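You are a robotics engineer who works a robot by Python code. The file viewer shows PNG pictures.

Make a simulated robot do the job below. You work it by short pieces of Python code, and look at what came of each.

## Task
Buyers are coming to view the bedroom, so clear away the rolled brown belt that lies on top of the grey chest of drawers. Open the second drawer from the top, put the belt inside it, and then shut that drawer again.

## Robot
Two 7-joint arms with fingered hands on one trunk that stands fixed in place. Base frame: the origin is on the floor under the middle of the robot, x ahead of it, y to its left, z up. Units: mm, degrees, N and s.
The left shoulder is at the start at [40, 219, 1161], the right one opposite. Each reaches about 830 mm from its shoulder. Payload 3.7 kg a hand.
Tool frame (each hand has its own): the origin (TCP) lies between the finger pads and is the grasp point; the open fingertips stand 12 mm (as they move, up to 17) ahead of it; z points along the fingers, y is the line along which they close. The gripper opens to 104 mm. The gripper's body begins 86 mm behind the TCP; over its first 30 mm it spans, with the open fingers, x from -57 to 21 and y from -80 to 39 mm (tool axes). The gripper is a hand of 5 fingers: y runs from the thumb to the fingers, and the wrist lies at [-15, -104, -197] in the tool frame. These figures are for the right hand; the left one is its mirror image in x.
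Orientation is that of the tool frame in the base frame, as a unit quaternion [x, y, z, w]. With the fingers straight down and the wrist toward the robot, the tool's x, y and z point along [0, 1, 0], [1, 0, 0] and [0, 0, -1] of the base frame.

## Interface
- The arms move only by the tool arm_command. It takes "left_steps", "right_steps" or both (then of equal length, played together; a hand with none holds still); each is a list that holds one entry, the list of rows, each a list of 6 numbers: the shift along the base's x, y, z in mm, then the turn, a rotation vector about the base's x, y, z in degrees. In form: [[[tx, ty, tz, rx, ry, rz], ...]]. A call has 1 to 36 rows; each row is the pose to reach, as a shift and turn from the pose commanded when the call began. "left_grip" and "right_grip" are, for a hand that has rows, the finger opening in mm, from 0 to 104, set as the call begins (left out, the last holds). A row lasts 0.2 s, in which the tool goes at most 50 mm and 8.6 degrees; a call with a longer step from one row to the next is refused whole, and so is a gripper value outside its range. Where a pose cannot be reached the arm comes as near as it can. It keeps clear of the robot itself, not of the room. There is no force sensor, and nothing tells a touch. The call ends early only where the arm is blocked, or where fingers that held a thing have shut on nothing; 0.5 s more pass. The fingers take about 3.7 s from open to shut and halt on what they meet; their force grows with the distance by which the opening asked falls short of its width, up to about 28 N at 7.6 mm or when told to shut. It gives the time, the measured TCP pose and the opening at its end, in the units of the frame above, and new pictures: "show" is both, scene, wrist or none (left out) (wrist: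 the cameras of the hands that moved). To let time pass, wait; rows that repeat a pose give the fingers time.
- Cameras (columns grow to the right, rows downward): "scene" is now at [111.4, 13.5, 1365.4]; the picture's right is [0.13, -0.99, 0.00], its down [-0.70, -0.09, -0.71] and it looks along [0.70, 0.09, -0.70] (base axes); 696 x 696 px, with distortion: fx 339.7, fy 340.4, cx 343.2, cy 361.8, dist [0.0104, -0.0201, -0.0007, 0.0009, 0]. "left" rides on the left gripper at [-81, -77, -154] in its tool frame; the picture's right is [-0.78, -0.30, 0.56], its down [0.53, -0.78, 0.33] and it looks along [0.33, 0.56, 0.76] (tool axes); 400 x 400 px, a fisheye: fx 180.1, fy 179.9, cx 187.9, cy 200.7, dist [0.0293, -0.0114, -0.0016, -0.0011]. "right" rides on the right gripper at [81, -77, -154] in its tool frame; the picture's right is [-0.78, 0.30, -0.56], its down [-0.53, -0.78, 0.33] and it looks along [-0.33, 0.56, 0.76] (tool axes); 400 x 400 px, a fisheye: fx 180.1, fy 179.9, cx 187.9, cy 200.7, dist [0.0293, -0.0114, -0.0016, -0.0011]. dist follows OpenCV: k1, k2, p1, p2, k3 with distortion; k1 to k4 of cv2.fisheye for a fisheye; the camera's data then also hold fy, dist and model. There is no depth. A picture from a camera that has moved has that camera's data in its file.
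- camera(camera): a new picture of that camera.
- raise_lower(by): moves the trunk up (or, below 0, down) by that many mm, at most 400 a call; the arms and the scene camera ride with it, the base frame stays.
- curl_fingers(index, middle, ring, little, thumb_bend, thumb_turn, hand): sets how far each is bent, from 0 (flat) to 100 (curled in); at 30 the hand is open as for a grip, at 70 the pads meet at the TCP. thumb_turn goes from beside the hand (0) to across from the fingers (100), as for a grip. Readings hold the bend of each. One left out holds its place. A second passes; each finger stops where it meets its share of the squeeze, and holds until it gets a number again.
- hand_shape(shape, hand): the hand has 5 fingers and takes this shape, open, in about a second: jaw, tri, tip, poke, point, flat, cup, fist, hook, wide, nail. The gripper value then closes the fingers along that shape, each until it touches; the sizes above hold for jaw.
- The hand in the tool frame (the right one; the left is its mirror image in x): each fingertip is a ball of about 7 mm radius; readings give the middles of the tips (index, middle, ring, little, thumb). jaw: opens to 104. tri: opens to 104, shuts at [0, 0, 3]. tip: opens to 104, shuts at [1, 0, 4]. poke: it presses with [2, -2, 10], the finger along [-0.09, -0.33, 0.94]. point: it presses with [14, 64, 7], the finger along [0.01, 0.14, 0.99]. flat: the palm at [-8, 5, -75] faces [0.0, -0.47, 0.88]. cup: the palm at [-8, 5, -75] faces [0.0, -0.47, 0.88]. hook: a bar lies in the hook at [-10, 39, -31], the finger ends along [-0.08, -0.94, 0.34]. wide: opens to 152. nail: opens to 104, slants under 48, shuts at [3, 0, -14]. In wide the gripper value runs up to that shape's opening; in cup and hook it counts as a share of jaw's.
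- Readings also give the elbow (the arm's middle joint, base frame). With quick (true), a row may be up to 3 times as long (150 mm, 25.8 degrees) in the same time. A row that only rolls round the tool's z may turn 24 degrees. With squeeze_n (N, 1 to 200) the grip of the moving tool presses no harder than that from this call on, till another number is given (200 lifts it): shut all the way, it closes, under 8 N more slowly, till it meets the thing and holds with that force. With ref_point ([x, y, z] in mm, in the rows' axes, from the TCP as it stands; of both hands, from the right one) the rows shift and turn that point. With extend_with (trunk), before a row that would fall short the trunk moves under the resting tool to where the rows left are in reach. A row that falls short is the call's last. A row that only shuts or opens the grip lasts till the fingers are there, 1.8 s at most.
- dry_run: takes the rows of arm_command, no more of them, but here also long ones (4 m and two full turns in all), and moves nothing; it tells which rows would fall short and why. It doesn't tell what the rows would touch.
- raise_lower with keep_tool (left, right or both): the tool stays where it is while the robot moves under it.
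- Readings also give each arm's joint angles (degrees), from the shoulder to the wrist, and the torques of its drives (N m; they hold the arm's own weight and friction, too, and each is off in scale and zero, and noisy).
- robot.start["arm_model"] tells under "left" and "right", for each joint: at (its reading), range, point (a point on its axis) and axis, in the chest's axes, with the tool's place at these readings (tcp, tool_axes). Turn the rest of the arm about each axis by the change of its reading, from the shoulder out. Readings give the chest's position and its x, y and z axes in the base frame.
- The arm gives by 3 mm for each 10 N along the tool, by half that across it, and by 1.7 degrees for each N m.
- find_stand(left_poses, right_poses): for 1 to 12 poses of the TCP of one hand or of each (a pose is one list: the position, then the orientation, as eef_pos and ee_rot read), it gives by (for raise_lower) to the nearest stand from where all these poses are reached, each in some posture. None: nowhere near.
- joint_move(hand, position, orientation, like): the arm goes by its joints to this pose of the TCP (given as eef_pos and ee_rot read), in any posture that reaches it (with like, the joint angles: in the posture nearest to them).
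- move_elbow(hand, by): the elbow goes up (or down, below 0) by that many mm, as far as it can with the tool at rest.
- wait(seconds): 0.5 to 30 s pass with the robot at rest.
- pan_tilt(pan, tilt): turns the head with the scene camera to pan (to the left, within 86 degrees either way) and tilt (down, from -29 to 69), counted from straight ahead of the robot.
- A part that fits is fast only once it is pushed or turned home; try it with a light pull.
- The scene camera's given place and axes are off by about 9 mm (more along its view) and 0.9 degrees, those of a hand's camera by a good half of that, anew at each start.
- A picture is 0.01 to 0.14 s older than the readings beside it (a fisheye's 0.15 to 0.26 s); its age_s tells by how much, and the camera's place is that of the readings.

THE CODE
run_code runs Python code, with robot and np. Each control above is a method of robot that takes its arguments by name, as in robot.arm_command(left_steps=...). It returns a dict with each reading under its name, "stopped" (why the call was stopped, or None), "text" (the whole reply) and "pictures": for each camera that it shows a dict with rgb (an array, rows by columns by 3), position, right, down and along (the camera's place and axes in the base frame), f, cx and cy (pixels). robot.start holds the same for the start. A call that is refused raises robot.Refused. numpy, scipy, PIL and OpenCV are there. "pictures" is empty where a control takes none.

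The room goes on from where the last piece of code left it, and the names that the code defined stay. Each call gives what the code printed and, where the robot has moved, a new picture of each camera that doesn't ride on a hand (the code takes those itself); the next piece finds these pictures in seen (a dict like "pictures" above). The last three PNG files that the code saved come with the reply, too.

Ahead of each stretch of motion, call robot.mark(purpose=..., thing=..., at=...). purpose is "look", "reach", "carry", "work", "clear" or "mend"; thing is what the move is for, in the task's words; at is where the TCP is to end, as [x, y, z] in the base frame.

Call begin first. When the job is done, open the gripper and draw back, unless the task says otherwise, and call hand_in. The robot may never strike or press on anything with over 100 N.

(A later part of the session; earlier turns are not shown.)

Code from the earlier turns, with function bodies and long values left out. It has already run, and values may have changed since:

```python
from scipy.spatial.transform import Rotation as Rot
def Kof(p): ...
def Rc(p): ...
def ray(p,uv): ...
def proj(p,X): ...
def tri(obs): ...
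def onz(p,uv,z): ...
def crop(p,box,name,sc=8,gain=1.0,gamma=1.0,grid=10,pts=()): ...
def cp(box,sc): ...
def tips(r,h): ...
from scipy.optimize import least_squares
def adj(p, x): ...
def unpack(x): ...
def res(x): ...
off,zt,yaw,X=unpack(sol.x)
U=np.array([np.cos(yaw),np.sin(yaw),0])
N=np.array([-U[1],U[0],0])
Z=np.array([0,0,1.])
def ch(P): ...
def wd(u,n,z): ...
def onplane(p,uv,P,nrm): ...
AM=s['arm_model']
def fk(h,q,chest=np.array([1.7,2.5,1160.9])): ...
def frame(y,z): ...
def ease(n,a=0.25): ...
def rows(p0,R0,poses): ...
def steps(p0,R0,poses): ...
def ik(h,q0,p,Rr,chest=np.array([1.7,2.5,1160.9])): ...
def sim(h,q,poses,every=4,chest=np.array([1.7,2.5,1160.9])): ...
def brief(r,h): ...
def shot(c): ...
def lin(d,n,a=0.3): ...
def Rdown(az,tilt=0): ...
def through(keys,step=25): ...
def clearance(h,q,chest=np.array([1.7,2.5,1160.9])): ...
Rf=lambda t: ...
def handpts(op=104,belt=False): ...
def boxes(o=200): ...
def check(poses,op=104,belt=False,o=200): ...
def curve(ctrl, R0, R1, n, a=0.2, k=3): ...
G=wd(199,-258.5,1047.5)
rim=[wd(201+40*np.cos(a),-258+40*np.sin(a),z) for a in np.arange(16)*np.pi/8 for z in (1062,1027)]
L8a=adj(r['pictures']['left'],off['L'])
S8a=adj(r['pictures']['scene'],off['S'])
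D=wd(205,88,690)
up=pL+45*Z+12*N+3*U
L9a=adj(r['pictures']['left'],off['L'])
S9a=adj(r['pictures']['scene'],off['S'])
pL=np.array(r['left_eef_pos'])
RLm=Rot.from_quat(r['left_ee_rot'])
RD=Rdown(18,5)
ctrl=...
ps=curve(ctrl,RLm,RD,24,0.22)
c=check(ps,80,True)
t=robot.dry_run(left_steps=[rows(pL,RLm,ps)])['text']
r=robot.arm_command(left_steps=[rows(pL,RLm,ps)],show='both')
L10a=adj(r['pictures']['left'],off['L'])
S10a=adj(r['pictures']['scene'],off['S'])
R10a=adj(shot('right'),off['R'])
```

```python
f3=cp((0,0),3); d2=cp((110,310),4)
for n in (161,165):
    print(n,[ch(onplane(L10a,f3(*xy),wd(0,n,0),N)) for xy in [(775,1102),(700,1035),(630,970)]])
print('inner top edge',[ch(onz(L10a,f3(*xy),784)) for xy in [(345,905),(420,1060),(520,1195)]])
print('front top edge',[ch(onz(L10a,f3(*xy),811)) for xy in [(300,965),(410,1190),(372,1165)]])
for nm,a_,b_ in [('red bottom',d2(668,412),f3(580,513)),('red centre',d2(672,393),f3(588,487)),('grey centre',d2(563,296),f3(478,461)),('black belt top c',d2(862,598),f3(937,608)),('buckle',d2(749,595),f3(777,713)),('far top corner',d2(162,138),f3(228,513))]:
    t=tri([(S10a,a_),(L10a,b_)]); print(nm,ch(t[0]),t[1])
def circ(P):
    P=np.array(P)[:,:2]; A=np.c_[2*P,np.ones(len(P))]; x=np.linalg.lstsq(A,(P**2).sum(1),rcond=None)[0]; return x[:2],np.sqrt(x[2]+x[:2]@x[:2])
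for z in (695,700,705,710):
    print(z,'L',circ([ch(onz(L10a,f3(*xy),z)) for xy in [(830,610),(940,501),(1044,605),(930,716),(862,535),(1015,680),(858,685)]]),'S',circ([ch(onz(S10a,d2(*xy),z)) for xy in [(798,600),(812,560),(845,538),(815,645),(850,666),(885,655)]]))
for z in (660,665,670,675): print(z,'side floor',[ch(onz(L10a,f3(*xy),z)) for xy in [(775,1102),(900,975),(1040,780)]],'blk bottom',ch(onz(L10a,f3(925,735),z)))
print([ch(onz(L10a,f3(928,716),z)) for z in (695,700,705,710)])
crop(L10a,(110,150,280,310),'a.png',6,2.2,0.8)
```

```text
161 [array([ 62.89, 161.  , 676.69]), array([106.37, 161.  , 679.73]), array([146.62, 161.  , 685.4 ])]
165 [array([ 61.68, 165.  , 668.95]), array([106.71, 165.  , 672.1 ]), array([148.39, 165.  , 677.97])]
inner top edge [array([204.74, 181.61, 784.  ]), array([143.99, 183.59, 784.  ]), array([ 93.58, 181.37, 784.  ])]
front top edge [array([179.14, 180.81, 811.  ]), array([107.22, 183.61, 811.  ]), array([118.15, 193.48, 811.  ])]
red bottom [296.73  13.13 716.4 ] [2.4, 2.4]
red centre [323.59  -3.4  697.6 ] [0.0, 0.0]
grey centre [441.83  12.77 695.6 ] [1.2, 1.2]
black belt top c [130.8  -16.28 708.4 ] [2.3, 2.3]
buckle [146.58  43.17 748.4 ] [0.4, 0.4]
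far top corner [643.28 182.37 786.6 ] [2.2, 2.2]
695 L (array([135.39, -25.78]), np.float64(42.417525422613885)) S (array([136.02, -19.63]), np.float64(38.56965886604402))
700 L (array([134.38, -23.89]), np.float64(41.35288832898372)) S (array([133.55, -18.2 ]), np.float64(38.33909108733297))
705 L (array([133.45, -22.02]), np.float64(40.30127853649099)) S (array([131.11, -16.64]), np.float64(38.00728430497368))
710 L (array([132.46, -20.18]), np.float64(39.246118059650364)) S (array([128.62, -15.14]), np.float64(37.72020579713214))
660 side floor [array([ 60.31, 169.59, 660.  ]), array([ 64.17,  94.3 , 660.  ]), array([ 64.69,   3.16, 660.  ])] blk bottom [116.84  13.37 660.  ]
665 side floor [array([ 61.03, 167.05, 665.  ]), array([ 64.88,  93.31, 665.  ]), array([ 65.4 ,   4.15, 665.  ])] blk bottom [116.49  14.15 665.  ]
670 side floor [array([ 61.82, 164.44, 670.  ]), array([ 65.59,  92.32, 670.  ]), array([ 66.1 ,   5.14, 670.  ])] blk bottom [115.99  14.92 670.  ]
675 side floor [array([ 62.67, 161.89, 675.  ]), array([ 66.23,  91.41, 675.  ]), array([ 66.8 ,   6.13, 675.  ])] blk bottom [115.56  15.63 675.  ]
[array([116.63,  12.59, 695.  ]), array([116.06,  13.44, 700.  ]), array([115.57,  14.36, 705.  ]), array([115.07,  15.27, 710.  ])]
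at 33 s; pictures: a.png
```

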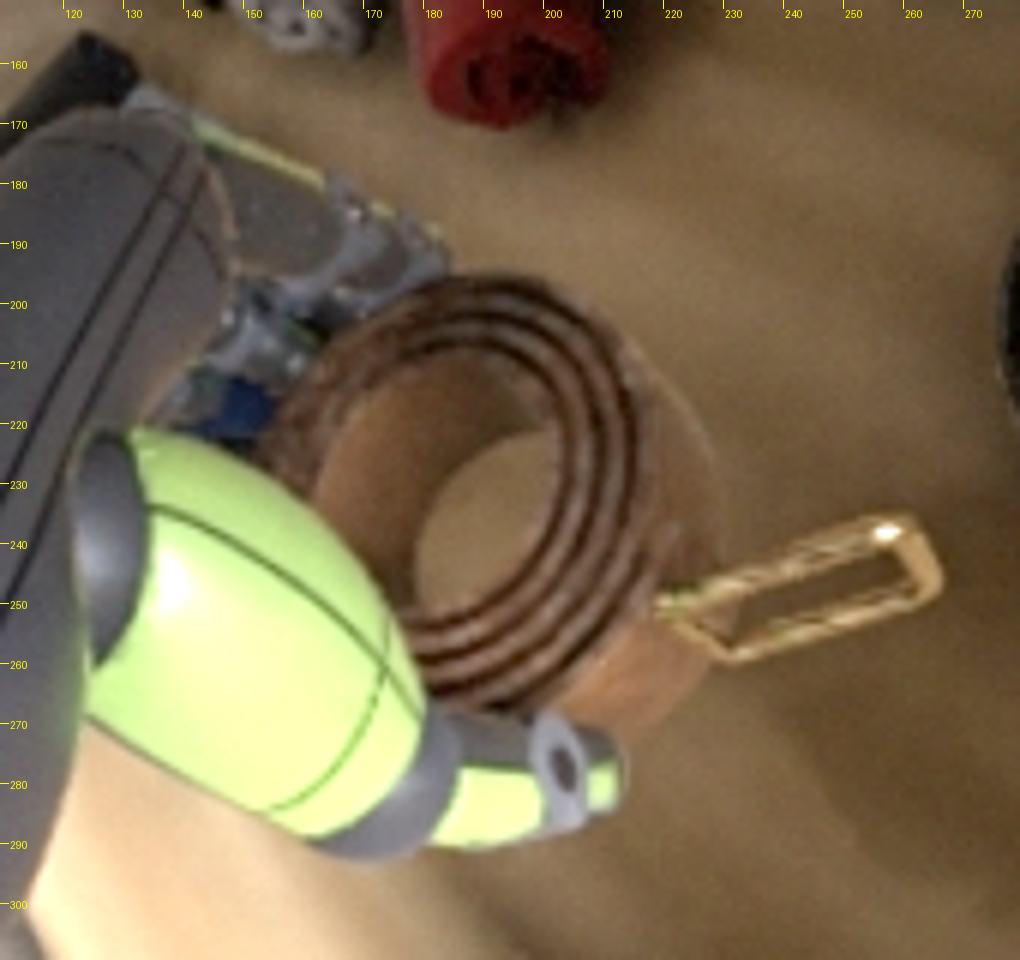

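```python
robot.mark(purpose='carry',thing='rolled brown belt',at=wd(209,80,694).round().tolist())
r=robot.arm_command(left_steps=[lin(-48*Z,7,0.45)],show='both')
brief(r,'left'); r_dn=r
L11a=adj(r['pictures']['left'],off['L']); S11a=adj(r['pictures']['scene'],off['S'])
crop(L11a,(0,0,400,400),'a.png',3,2.2,0.8,grid=20)
crop(S11a,(110,310,390,580),'b.png',4,2.2,0.8,grid=20)
crop(L11a,(110,150,280,310),'c.png',6,2.2,0.8)
```

```text
t 34.9 stop None tcp [465.5 227.6 696.8] ch [207.5  81.9 696.8] open 79.4 q [35.2, 45.3, -73.0, 103.1, 4.3, -69.9, 89.1] tau [10.88, 5.28, 5.16, 3.94, -1.05, 0.04, 0.2] elbow [149. 430. 970.] chest [2.1, 0.8, 1161.1]
  tips [[-5.9, 56.7, 3.8], [11.2, 51.6, 3.7], [26.7, 48.6, -0.3], [42.9, 49.0, -15.1], [-0.2, -45.0, 3.5]] bend [31.0, 36.0, 39.0, 39.0, 48.0, 99.0]
at 35 s; pictures: scene, a.png, b.png, c.png
```

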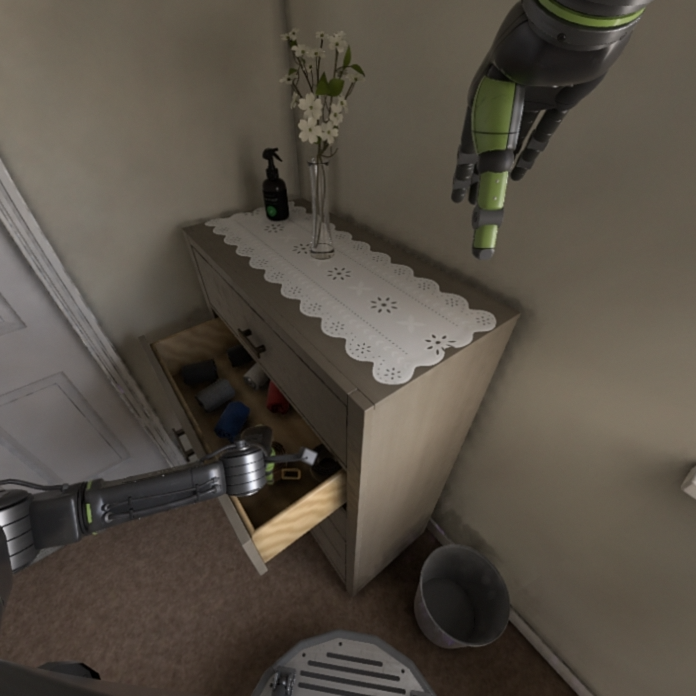

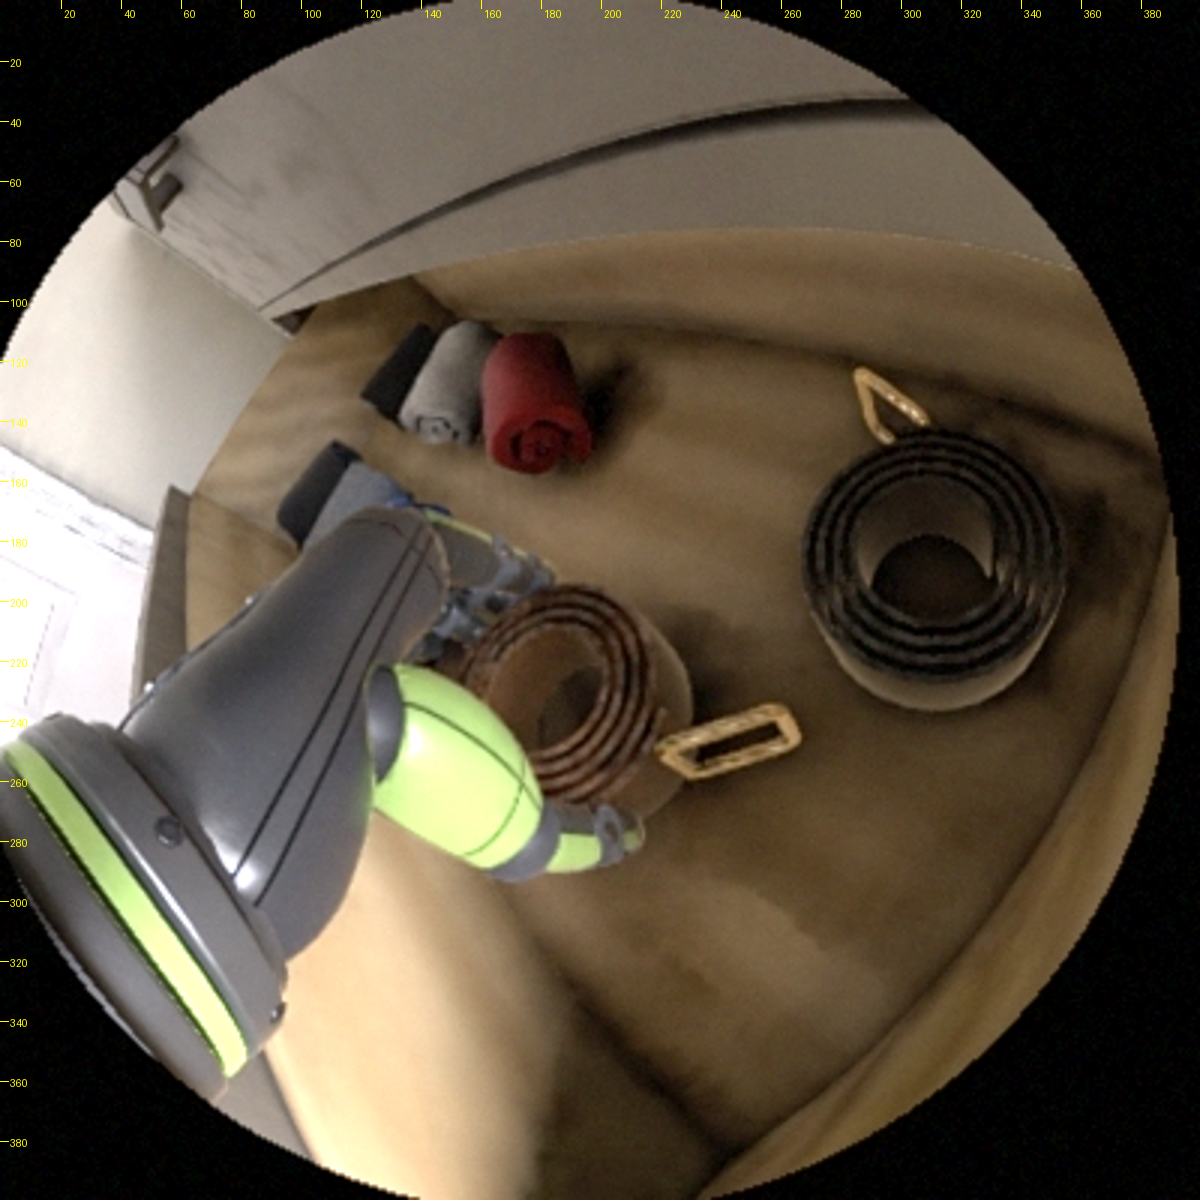

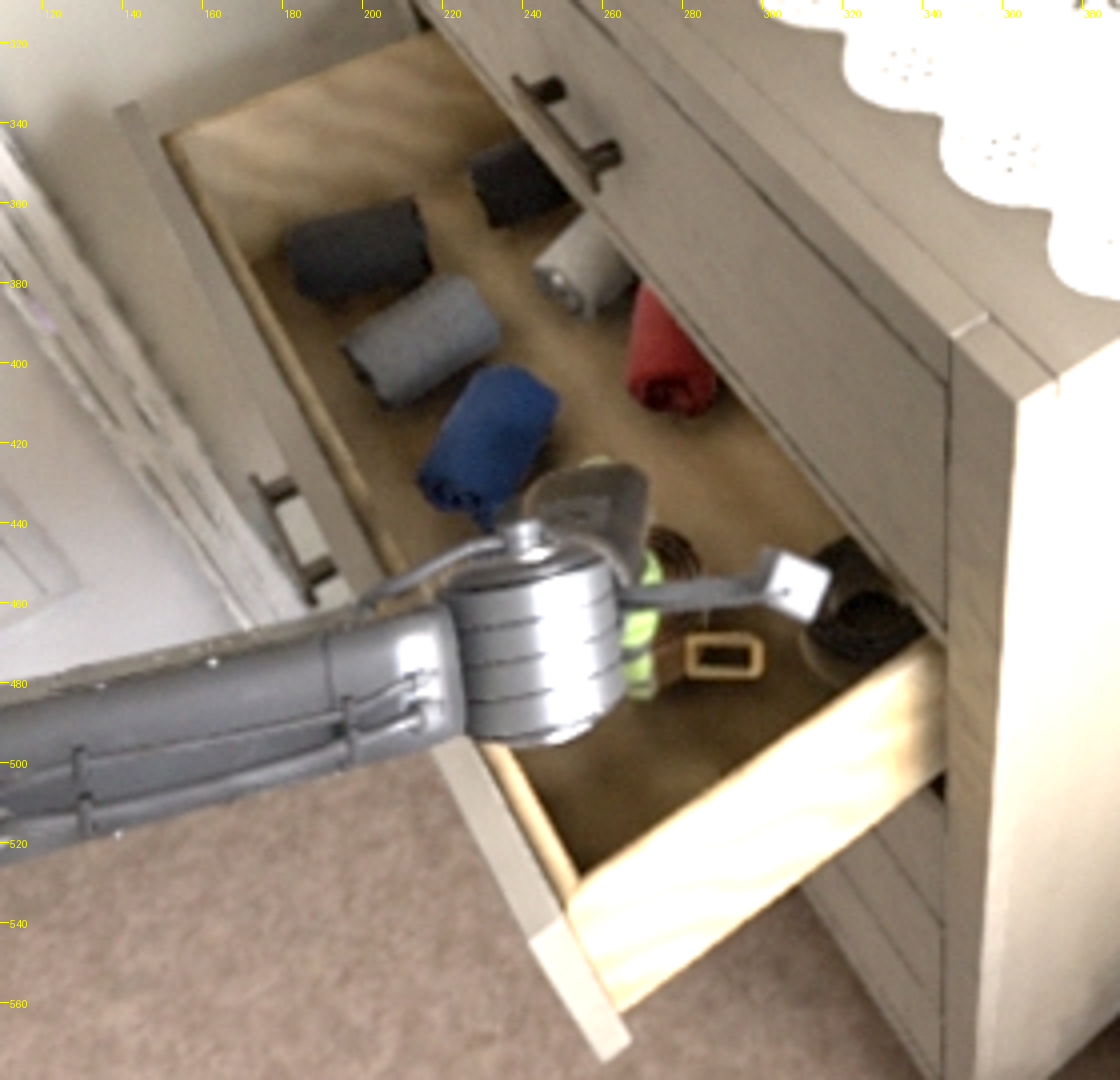

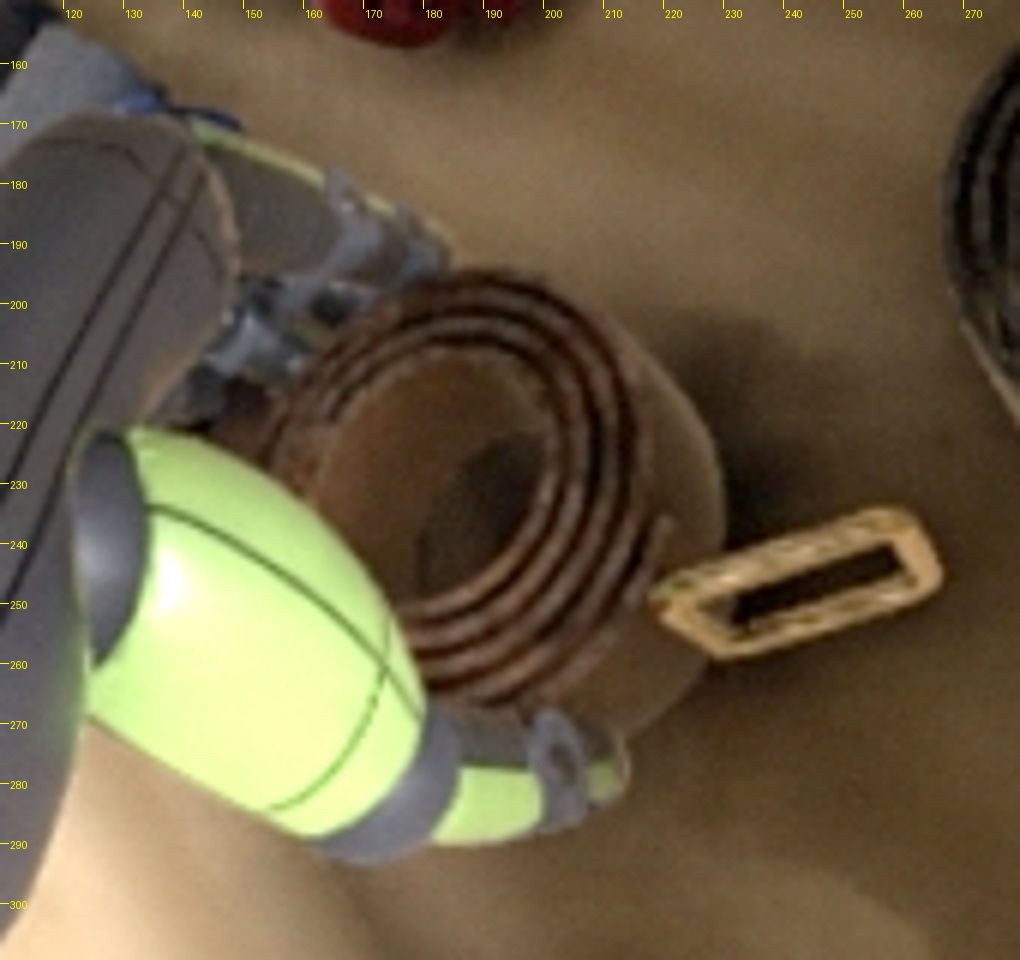

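```python
crop(L10a,(260,140,370,260),'a.png',8,3.5,0.7)
crop(L11a,(255,115,365,245),'b.png',8,3.5,0.7)
for z in (695,700,705,710):
    print(z,'L10',circ([ch(onz(L10a,f3(*xy),z)) for xy in [(830,610),(940,501),(1044,605),(930,716),(862,535),(1015,680),(858,685)]]),'L11',circ([ch(onz(L11a,f3(*xy),z)) for xy in [(802,555),(940,428),(1067,555),(930,683),(842,466),(1030,642),(838,642)]]))
for z in (660,665,670,675):
    print(z,'front floor',[ch(onz(L10a,f3(*xy),z))[1].round(1) for xy in [(775,1102),(700,1035)]],[ch(onz(L11a,f3(*xy),z))[1].round(1) for xy in [(728,1160),(640,1068)]],'side',ch(onz(L10a,f3(775,1102),z))[0].round(1),ch(onz(L11a,f3(728,1160),z))[0].round(1))
```

```text
695 L10 (array([135.39, -25.78]), np.float64(42.417525422613885)) L11 (array([134.28, -24.74]), np.float64(42.36739079910091))
700 L10 (array([134.38, -23.89]), np.float64(41.35288832898372)) L11 (array([132.96, -22.33]), np.float64(40.96188730560297))
705 L10 (array([133.45, -22.02]), np.float64(40.30127853649099)) L11 (array([131.69, -19.89]), np.float64(39.59292600394927))
710 L10 (array([132.46, -20.18]), np.float64(39.246118059650364)) L11 (array([130.4, -17.4]), np.float64(38.16760368187175))
660 front floor [np.float64(169.6), np.float64(171.3)] [np.float64(175.3), np.float64(174.6)] side 60.3 58.4
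665 front floor [np.float64(167.1), np.float64(168.7)] [np.float64(172.0), np.float64(171.2)] side 61.0 59.3
670 front floor [np.float64(164.4), np.float64(166.1)] [np.float64(168.6), np.float64(167.8)] side 61.8 60.3
675 front floor [np.float64(161.9), np.float64(163.5)] [np.float64(165.2), np.float64(164.5)] side 62.7 61.3
at 35 s; pictures: a.png, b.png
```

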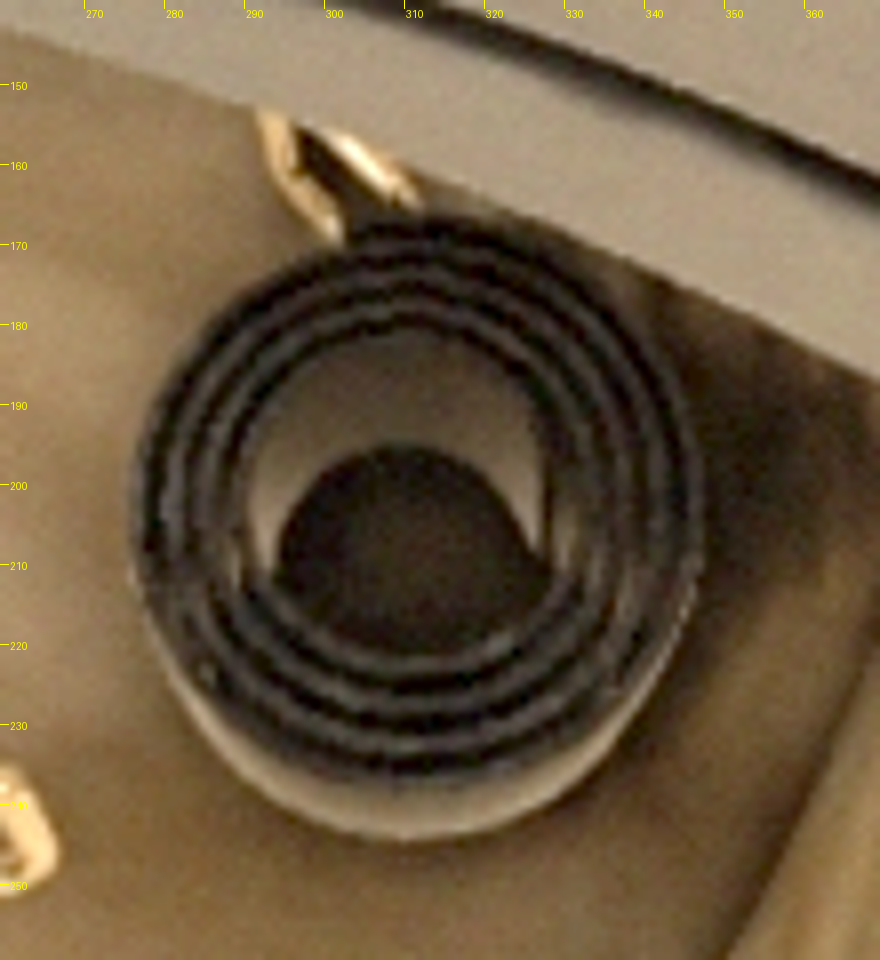

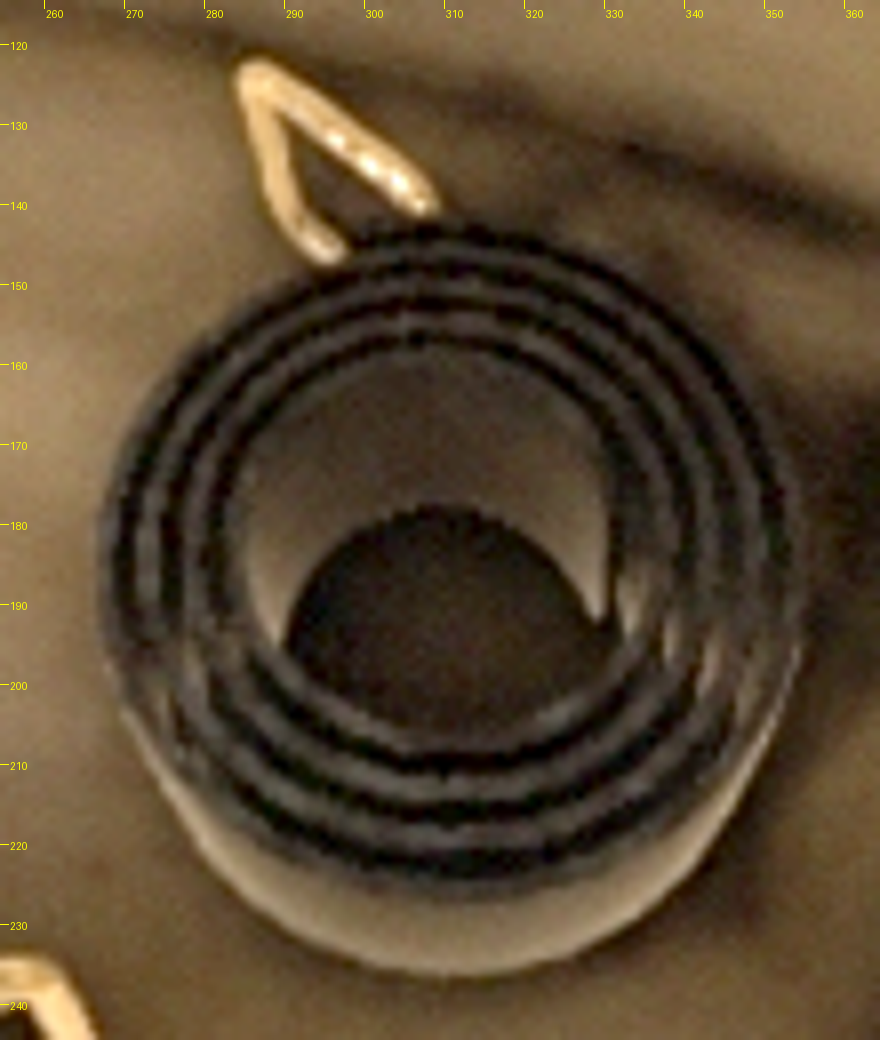

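```python
robot.mark(purpose='carry',thing='rolled brown belt',at=wd(208,81,690).round().tolist())
r=robot.arm_command(left_steps=[lin(-7*Z,3,0.45)],show='both')
brief(r,'left'); print(np.degrees((Rot.from_quat(r['left_ee_rot'])*RD.inv()).as_rotvec()))
L12a=adj(r['pictures']['left'],off['L'])
crop(L12a,(110,150,280,310),'c.png',6,2.2,0.8)
```

```text
t 35.8 stop None tcp [467.2 228.6 689.2] ch [209.4  81.4 689.2] open 79.7 q [34.7, 44.8, -73.1, 101.8, 3.6, -69.0, 89.4] tau [11.18, 3.99, 4.76, 4.37, -1.04, 0.04, 0.23] elbow [145. 423. 970.] chest [2.1, 0.9, 1161.1]
  tips [[-5.9, 56.7, 3.8], [11.2, 51.6, 3.7], [26.7, 48.6, -0.3], [42.9, 49.0, -15.1], [-0.2, -45.0, 3.5]] bend [31.0, 36.0, 39.0, 39.0, 48.0, 99.0]
[0.01 0.08 0.17]
at 36 s; pictures: scene, c.png
```

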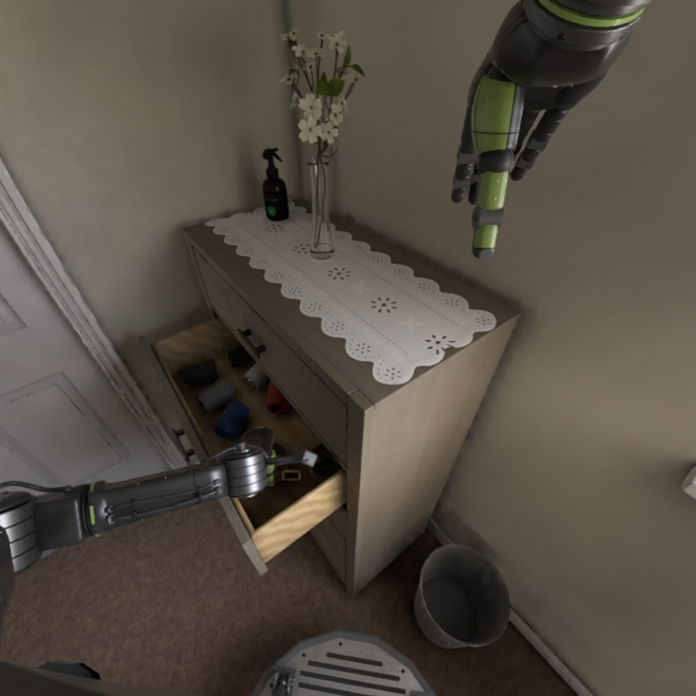

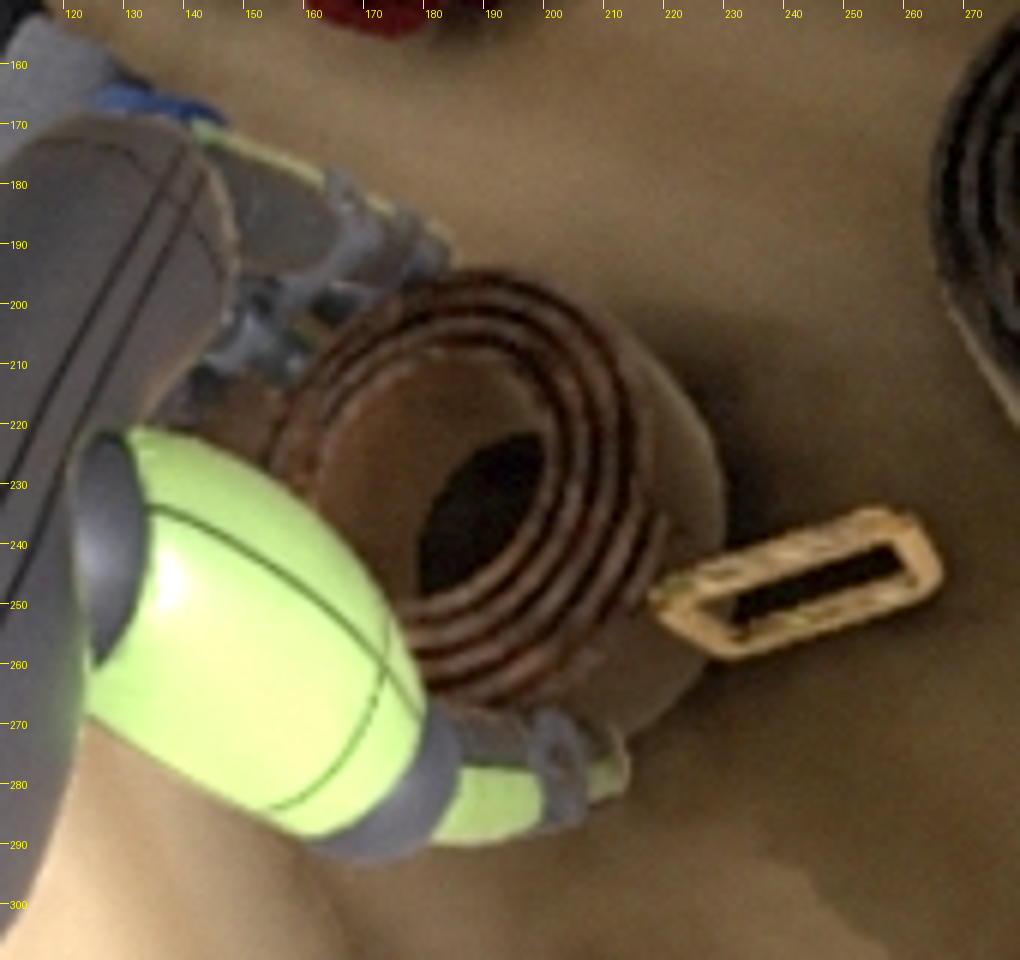

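```python
robot.mark(purpose='carry',thing='rolled brown belt',at=wd(209,81,685).round().tolist())
r=robot.arm_command(left_steps=[lin(-4.5*Z,2,0.45)],show='wrist')
brief(r,'left'); crop(r['pictures']['left'],(110,150,280,310),'a.png',6,2.2,0.8)
assert r['stopped'] is None
robot.mark(purpose='clear',thing='rolled brown belt',at=wd(209,81,785).round().tolist())
r=robot.arm_command(left_steps=[[[0]*6]+lin(100*Z,7,0.4)],left_grip=104,show='both')
brief(r,'left')
L13a=adj(r['pictures']['left'],off['L']); S13a=adj(r['pictures']['scene'],off['S'])
crop(L13a,(0,0,400,400),'b.png',2,2.2,0.8,grid=50)
crop(S13a,(110,310,390,580),'c.png',4,2.2,0.8,grid=20)
```

```text
t 36.5 stop None tcp [466.4 226.8 685. ] ch [207.5  80.7 685. ] open 79.7 q [34.3, 44.5, -73.1, 101.1, 3.1, -68.5, 89.6] tau [10.4, 3.95, 4.49, 4.22, -1.07, 0.07, 0.24] elbow [146. 424. 968.] chest [2.1, 0.9, 1161.1]
  tips [[-6.3, 56.0, 3.3], [11.2, 51.6, 3.7], [26.7, 48.6, -0.3], [42.9, 49.0, -15.1], [-0.2, -45.0, 3.5]] bend [31.0, 36.0, 39.0, 39.0, 48.0, 99.0]
t 39.4 stop None tcp [467.  228.7 786.2] ch [209.3  81.6 786.2] open 99.5 q [42.3, 50.4, -69.9, 115.8, 14.0, -80.1, 84.7] tau [11.26, 4.62, 4.91, 3.92, -0.83, 0.02, 0.16] elbow [ 171.  436. 1007.] chest [1.9, 0.9, 1161.3]
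  tips [[-6.5, 58.5, 2.1], [11.1, 58.9, 3.7], [28.8, 59.2, 0.0], [42.8, 56.9, -18.5], [0.2, -59.6, 1.5]] bend [31.0, 30.0, 30.0, 31.0, 32.0, 97.0]
at 39 s; pictures: scene, a.png, b.png, c.png
```

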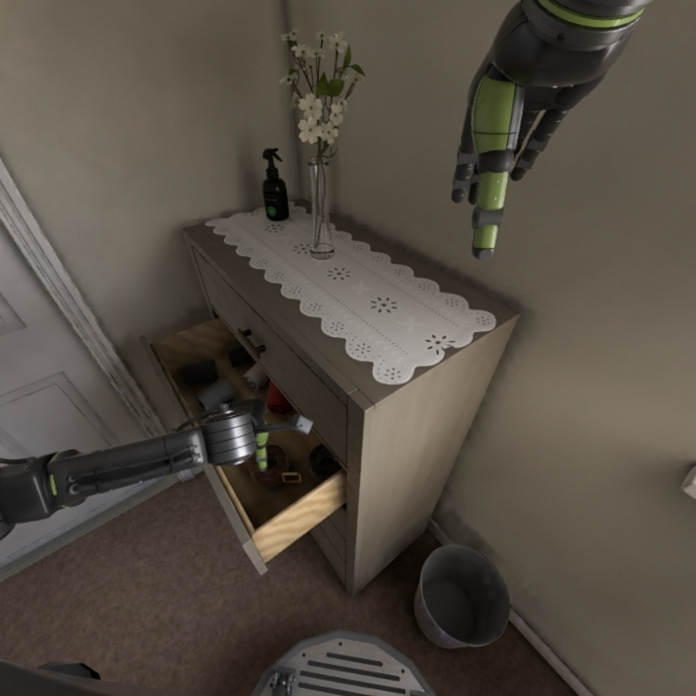

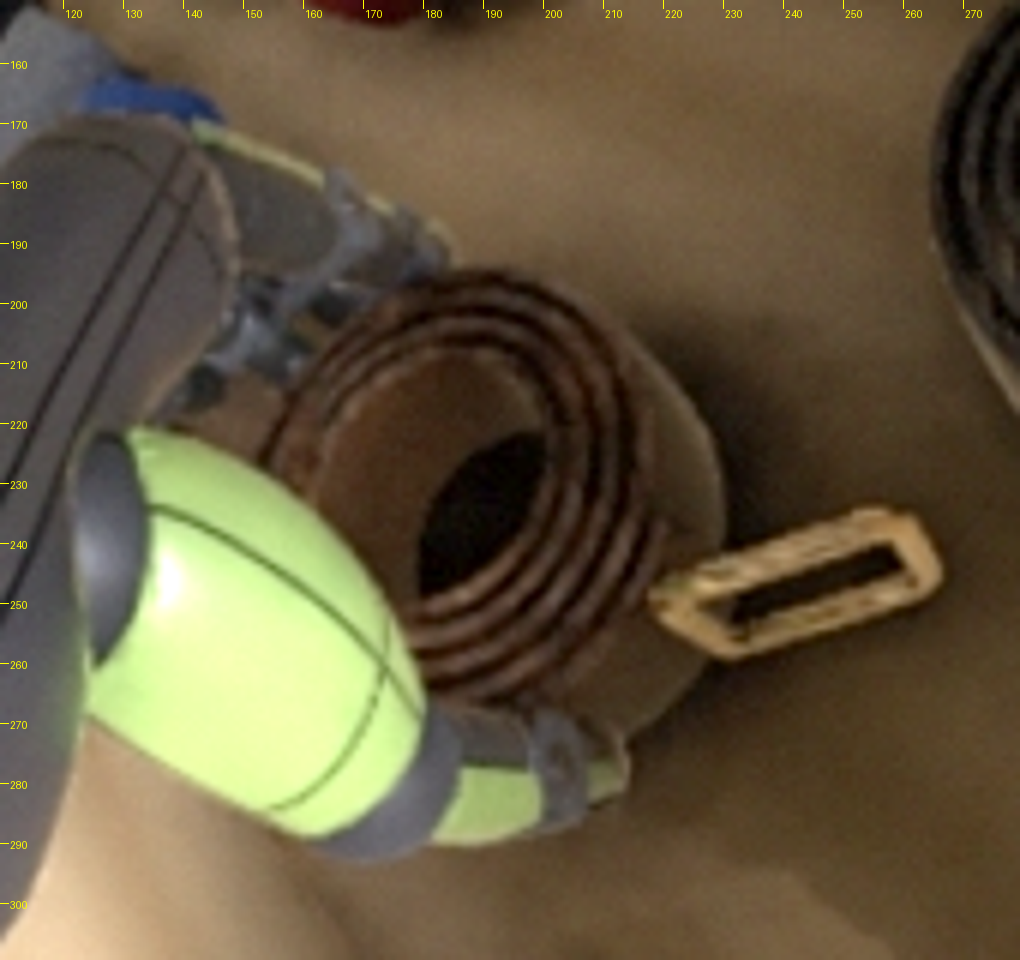

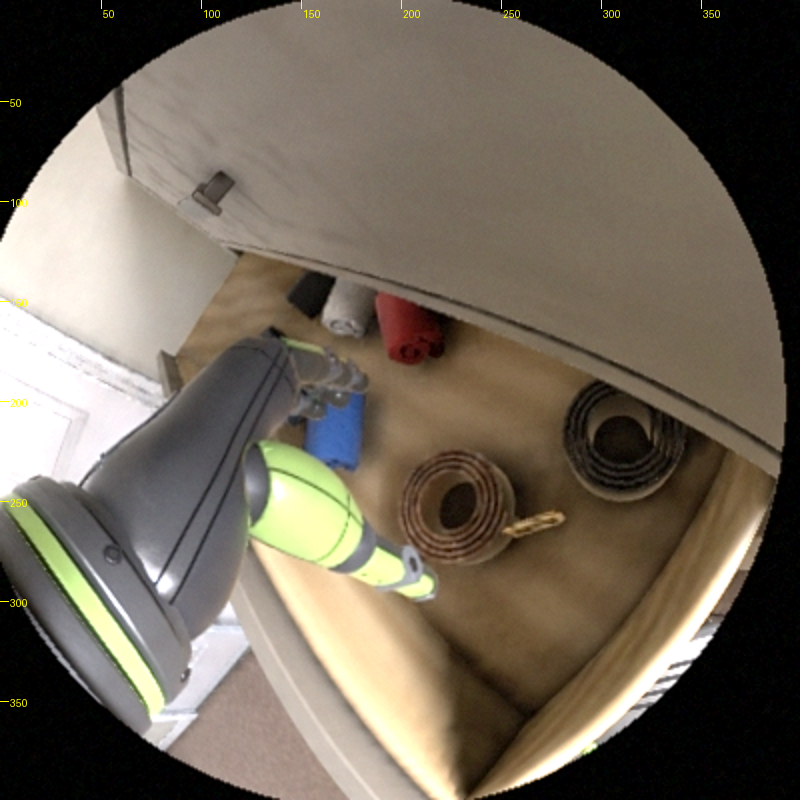

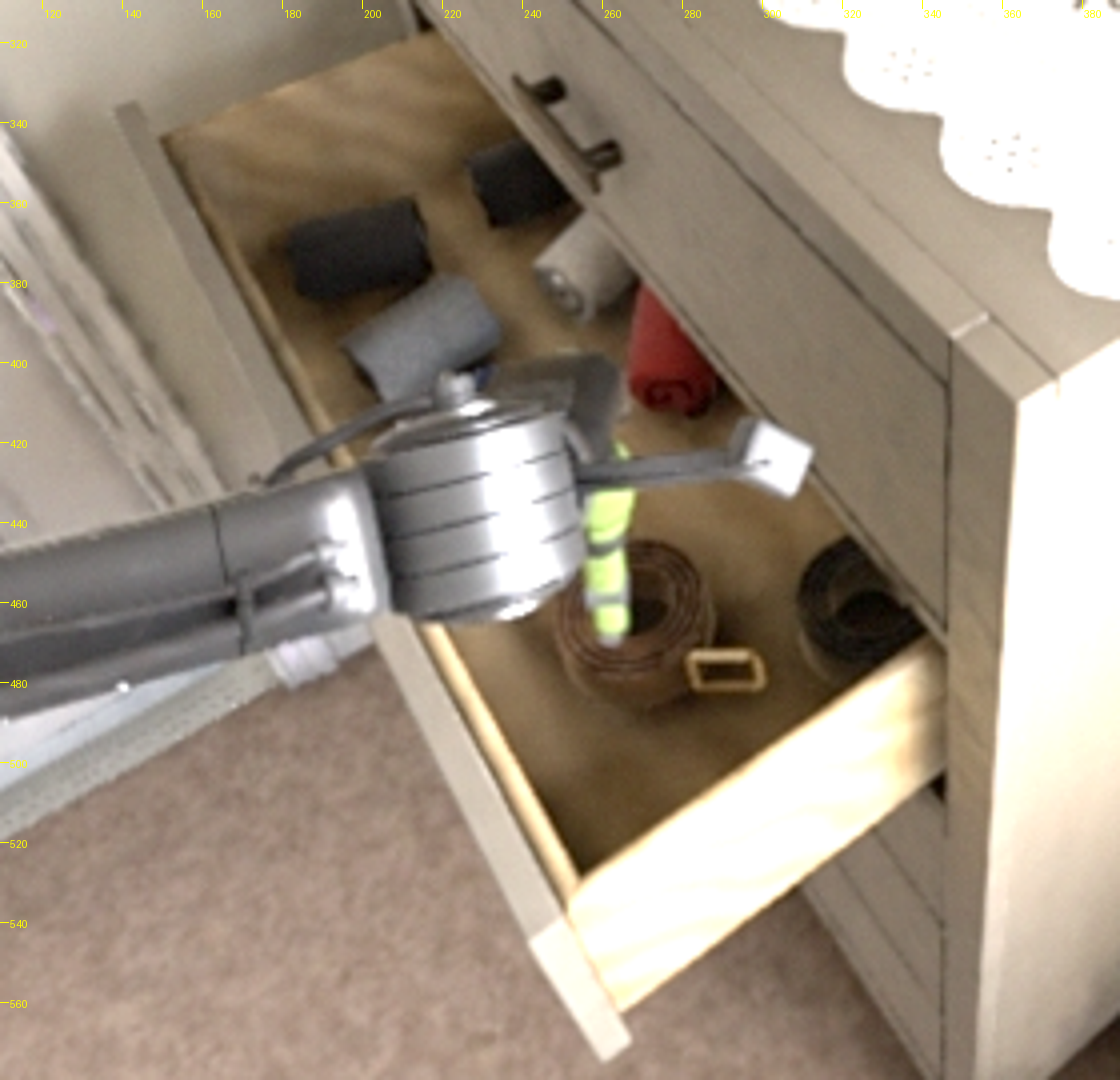

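```python
pL=np.array(r['left_eef_pos']); RLm=Rot.from_quat(r['left_ee_rot'])
RS=Rdown(-40,50); F=wd(325,232,772)
ctrl=[[*pL,0],[*wd(215,90,870),.15],[*wd(265,190,890),.6],[*wd(315,275,850),.95],[*wd(325,262,775),1],[*F,1]]
ps=curve(ctrl,RLm,RS,18,0.25); print(steps(pL,RLm,ps))
print(check(ps[:9],104)); print(check(ps[9:13],55)); print(check(ps[13:],30))
push=[(wd(325,n,772),RS) for n in (180,120,60,12)]
print(robot.dry_run(left_steps=[rows(pL,RLm,ps+push)])['text'])
q=sim('left',r['left_joint angles'],ps+push,3)
print(check(push[-1:],0,o=0))
```

```text
(np.float64(28.666112746625533), np.float64(6.182862084727797))
{'chest': (27, 0, (-88, -90, -172)), 'front': (30, 7, (0, -59, 2)), 'inner': (42, 2, (0, -59, 2)), 'side': (87, 0, (0, -59, 2)), 'h1': (59, 4, (-6, 59, 4)), 'h2': (118, 8, (0, -59, 2)), 'vase': (282, 3, (-6, 50, -40)), 'flowers': (361, 4, (20, -15, -110)), 'wall': (399, 0, (-88, -90, -172)), 'rhand': (250, 3, (-88, -90, -172)), 'socks': (83, 0, (28, 59, 0))}
{'chest': (160, 0, (-6, 34, 4)), 'front': (39, 0, (0, -34, 2)), 'inner': (70, 0, (0, -34, 2)), 'side': (202, 0, (0, -34, 2)), 'h1': (139, 0, (-6, 34, 4)), 'h2': (89, 3, (0, -34, 2)), 'vase': (358, 0, (-6, 34, 4)), 'flowers': (422, 0, (-6, 38, -40)), 'wall': (532, 0, (-6, 34, 4)), 'rhand': (409, 0, (-88, -90, -172)), 'socks': (150, 3, (0, -34, 2))}
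{'chest': (206, 4, (-6, 22, 4)), 'front': (5, 4, (-6, 22, 4)), 'inner': (22, 4, (-6, 22, 4)), 'side': (254, 4, (-6, 22, 4)), 'h1': (217, 4, (-6, 22, 4)), 'h2': (18, 4, (0, -22, 2)), 'vase': (442, 4, (-6, 22, 4)), 'flowers': (518, 0, (-6, 32, -40)), 'wall': (578, 4, (-6, 22, 4)), 'rhand': (531, 0, (-6, 25, -80)), 'socks': (81, 4, (-6, 22, 4))}
every row is in reach
left fingertips at the last pose, as now bent (base frame): [[624.0, 231.0, 815.0], [636.0, 243.0, 814.0], [645.0, 258.0, 816.0], [642.0, 279.0, 827.0], [570.0, 284.0, 725.0]]
2 [ 43.  55. -69. 121.  15. -77.  83.] 0.0 elbow [ 176.  454. 1023.] wrist [110. 169. 998.]
5 [ 40.  74. -67. 129.  10. -54.  83.] 0.0 elbow [ 165.  537. 1087.] wrist [ 134.  252. 1022.]
8 [ 33.  91. -71. 122. -40. -21. 125.] 0.2 elbow [ 133.  593. 1156.] wrist [185. 353. 997.]
11 [-48. 108. -17. 110. -90. -54. 172.] 41.6 elbow [ 172.  534. 1210.] wrist [209. 423. 941.]
14 [-66. 110. -10.  99. -99. -68. 172.] 89.0 elbow [ 186.  515. 1187.] wrist [229. 461. 902.]
17 [ -66.  110.   -6.  100. -100.  -62.  172.] 105.2 elbow [ 186.  514. 1188.] wrist [233. 441. 907.]
20 [-66. 133.   3. 103. -76. -54. 172.] 133.0 elbow [ 210.  395. 1232.] wrist [250. 292. 961.]
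21 [-66. 141.   5. 102. -68. -54. 172.] 144.5 elbow [ 206.  351. 1245.] wrist [247. 247. 974.]
{'chest': (-4, 0, (-6, 7, 4)), 'front': (-5, 0, (-6, 7, 4)), 'inner': (12, 0, (-6, 7, 4)), 'side': (240, 0, (-88, -90, -172)), 'h1': (56, 0, (-6, 25, -80)), 'h2': (17, 0, (0, -7, 2)), 'vase': (276, 0, (10, 25, -80)), 'flowers': (412, 0, (-6, 25, -80)), 'wall': (368, 0, (-6, 7, 4)), 'rhand': (480, 0, (-6, 25, -80)), 'socks': (65, 0, (0, -7, 2))}
at 39 s; pictures: scene
```

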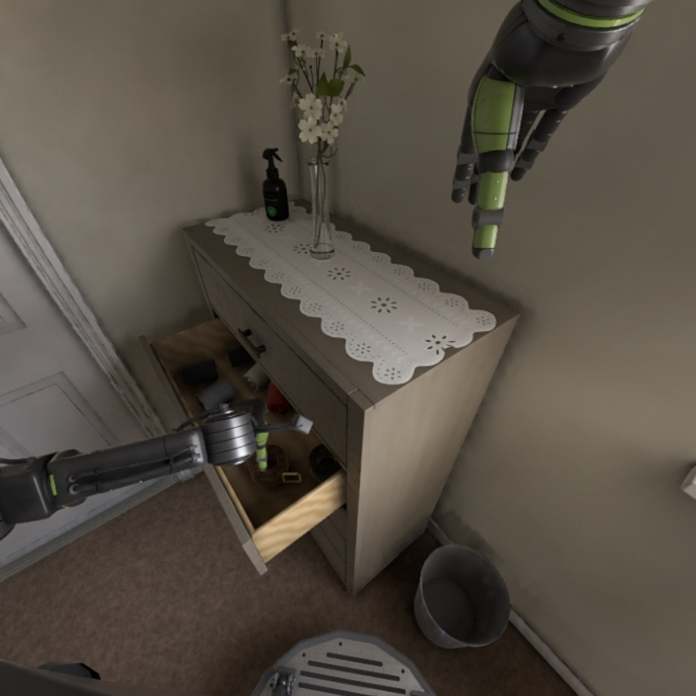

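```python
q0=np.array(r['left_joint angles'])
def ikb(q,p,Rr,pref,w=0.03):
    lim=np.array(AM['left']['range'])
    def f(x):
        t,M,_=fk('left',x); return np.r_[t-p,np.degrees((Rot.from_matrix(M)*Rr.inv()).as_rotvec())*5,(x-q)*0.05,(x[1]-pref)*w]
    so=least_squares(f,np.clip(q,lim[:,0]+.1,lim[:,1]-.1),bounds=(lim[:,0],lim[:,1])); return so.x,np.linalg.norm(so.fun[:6])
for az,tilt,roll in [(-40,50,0),(-40,50,40),(-40,50,80),(-40,50,-40),(-20,45,0),(-40,60,60),(-40,40,60)]:
    Rt=Rdown(az,tilt)*Rot.from_euler('z',-roll,degrees=True)
    ps=curve(ctrl,RLm,Rt,18,0.25); push=[(wd(325,n,772),Rt) for n in (180,120,60,12)]
    print((az,tilt,roll),'turn',round(np.degrees((Rt*RLm.inv()).magnitude())),'wrist',ch(F+Rt.apply([15,-104,-197])).round(0),robot.dry_run(left_steps=[rows(pL,RLm,ps+push)])['text'].split('\n')[0][:90])
    for w in (0,0.05):
        q=q0; Q=[]
        for p,Rr in ps+push: q,e_=ikb(q,p,Rr,45,w); Q.append(q)
        Q=np.array(Q); print('   ',w,Q[17].round(0),Q[-1].round(0),round(e_,1),'min|q6|',np.abs(Q[:,5]).min().round(0),'maxstep',np.abs(np.diff(Q[:18],axis=0)).max().round(0))
```

```text
(-40, 50, 0) turn 72 wrist [320. 450. 819.] every row is in reach
    0 [ -66.  110.   -6.  100. -100.  -62.  172.] [-66. 141.   5. 102. -68. -54. 172.] 144.5 min|q6| 20.0 maxstep 50.0
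    0.05 [ -66.  110.   -6.  100. -100.  -62.  172.] [-66. 141.   5. 102. -68. -54. 172.] 144.5 min|q6| 21.0 maxstep 41.0
(-40, 50, 40) turn 50 wrist [251. 434. 830.] every row is in reach
    0 [-24.  61.  -9. 100. -90. -12. 172.] [ 23.  45. -47.  78. -90. -12. 172.] 11.9 min|q6| 8.0 maxstep 150.0
    0.05 [-24.  61.  -9. 100. -90. -12. 172.] [ 23.  45. -47.  78. -90. -12. 172.] 11.9 min|q6| 8.0 maxstep 150.0
(-40, 50, 80) turn 53 wrist [210. 394. 873.] every row is in reach
    0 [-22.  67. -16. 100. -47. -18. 171.] [ 26.  45. -51.  88. -14. -34. 132.] 0.0 min|q6| 18.0 maxstep 132.0
    0.05 [-23.  66. -14. 100. -45. -17. 168.] [ 24.  43. -47.  88. -13. -33. 128.] 0.0 min|q6| 17.0 maxstep 132.0
(-40, 50, -40) turn 105 wrist [385. 434. 845.] every row is in reach
    0 [ -66.  115.   -4.   84. -132.  -68.  172.] [ -66.  146.   -0.   89. -101.  -57.  172.] 139.2 min|q6| 12.0 maxstep 68.0
    0.05 [ -66.  115.   -4.   84. -132.  -68.  172.] [ -66.  146.   -0.   89. -101.  -57.  172.] 139.2 min|q6| 12.0 maxstep 58.0
(-20, 45, 0) turn 55 wrist [248. 431. 838.] every row is in reach
    0 [  71.   73. -140.   90.  -90.  -59.  172.] [  66.   48. -121.   77.  -74.  -44.  164.] 0.0 min|q6| 30.0 maxstep 83.0
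    0.05 [  71.   73. -140.   90.  -90.  -60.  172.] [  68.   47. -124.   77.  -72.  -46.  165.] 0.0 min|q6| 31.0 maxstep 94.0
(-40, 60, 60) turn 58 wrist [224. 427. 814.] every row is in reach
    0 [-21.  36.  12.  85. -28.  23. 113.] [  9.  25. -13.  76. -35.   2. 111.] 0.0 min|q6| 2.0 maxstep 159.0
    0.05 [-21.  37.  11.  85. -26.  22. 111.] [  9.  25. -14.  76. -30.   2. 105.] 0.0 min|q6| 2.0 maxstep 159.0
(-40, 40, 60) turn 38 wrist [227. 400. 881.] every row is in reach
    0 [-22.  68. -14.  98. -64. -11. 166.] [ 34.  49. -61.  86. -15. -27. 120.] 0.0 min|q6| 9.0 maxstep 146.0
    0.05 [-23.  66. -10.  98. -58.  -8. 159.] [ 31.  48. -56.  86. -13. -27. 114.] 0.0 min|q6| 8.0 maxstep 146.0
at 39 s; pictures: scene
```

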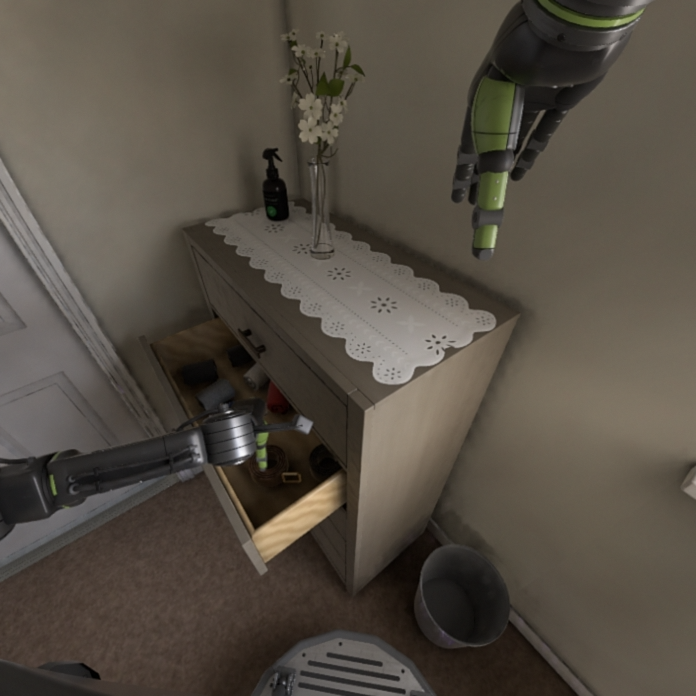

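```python
for az,tilt,roll in [(-45,90,180),(-45,80,150),(-45,70,135),(-45,60,120),(-45,50,135),(-45,45,110),(-55,50,110),(-45,40,150),(-45,60,160),(-45,35,120)]:
    Rt=Rdown(az,tilt)*Rot.from_euler('z',-roll,degrees=True)
    F=wd(345,232,772)
    ctrl=[[*pL,0],[*wd(225,90,870),.15],[*wd(290,190,890),.6],[*wd(340,275,850),.95],[*wd(345,262,775),1],[*F,1]]
    ps=curve(ctrl,RLm,Rt,22,0.25); push=[(wd(345,n,772),Rt) for n in (180,120,60,12)]
    q=q0; Q=[]
    for p,Rr in ps+push: q,e_=ik('left',q,p,Rr); Q.append(q)
    Q=np.array(Q); print((az,tilt,roll),'turn',round(np.degrees((Rt*RLm.inv()).magnitude())),Q[21].round(0),Q[-1].round(0),round(e_,1),'min|q6|',np.abs(Q[:,5]).min().round(0),'maxstep',np.abs(np.diff(Q[:22],axis=0)).max().round(0),'travel',np.abs(np.diff(Q,axis=0)).sum().round(0))
```

```text
(-45, 90, 180) turn 139 [ 18.  73. -56.  72. 161. -39.  71.] [ 48.  49. -76.  63. 137. -27. 100.] 0.0 min|q6| 27.0 maxstep 14.0 travel 581.0
(-45, 80, 150) turn 114 [  1.  76. -40.  87. 147. -11.  58.] [ 33.  47. -52.  77.  57. -25. 140.] 0.0 min|q6| 4.0 maxstep 68.0 travel 1067.0
(-45, 70, 135) turn 98 [  4.  79. -45.  94.  25.  -6. 167.] [ 36.  48. -57.  81.  32. -31. 151.] 0.0 min|q6| 2.0 maxstep 50.0 travel 667.0
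(-45, 60, 120) turn 81 [ -8.  75. -29.  98.  14. -16. 156.] [ 30.  43. -46.  84.  21. -40. 135.] 0.0 min|q6| 13.0 maxstep 88.0 travel 810.0
(-45, 50, 135) turn 86 [ 26.  80. -60. 101.  44. -34. 145.] [ 46.  44. -61.  81.  37. -56. 142.] 0.0 min|q6| 31.0 maxstep 6.0 travel 404.0
(-45, 45, 110) turn 64 [ 27.  81. -67. 102.  11. -27. 153.] [ 47.  47. -70.  85.  21. -48. 136.] 0.0 min|q6| 25.0 maxstep 8.0 travel 434.0
(-55, 50, 110) turn 62 [ 30.  82. -72.  95.   1.  -9. 160.] [ 56.  51. -86.  81.  25. -29. 138.] 0.0 min|q6| 7.0 maxstep 19.0 travel 549.0
(-45, 40, 150) turn 95 [ 28.  73. -50.  98.  55. -60. 140.] [ 51.  36. -56.  72.  43. -76. 141.] 0.0 min|q6| 58.0 maxstep 4.0 travel 392.0
(-45, 60, 160) turn 111 [ 25.  79. -56.  94.  80. -34. 134.] [ 46.  45. -59.  75.  58. -54. 147.] 0.0 min|q6| 32.0 maxstep 6.0 travel 454.0
(-45, 35, 120) turn 66 [ 28.  77. -59. 104.  33. -47. 134.] [ 48.  40. -62.  80.  29. -66. 127.] 0.0 min|q6| 45.0 maxstep 5.0 travel 366.0
at 39 s; pictures: none, as the robot has not moved
```

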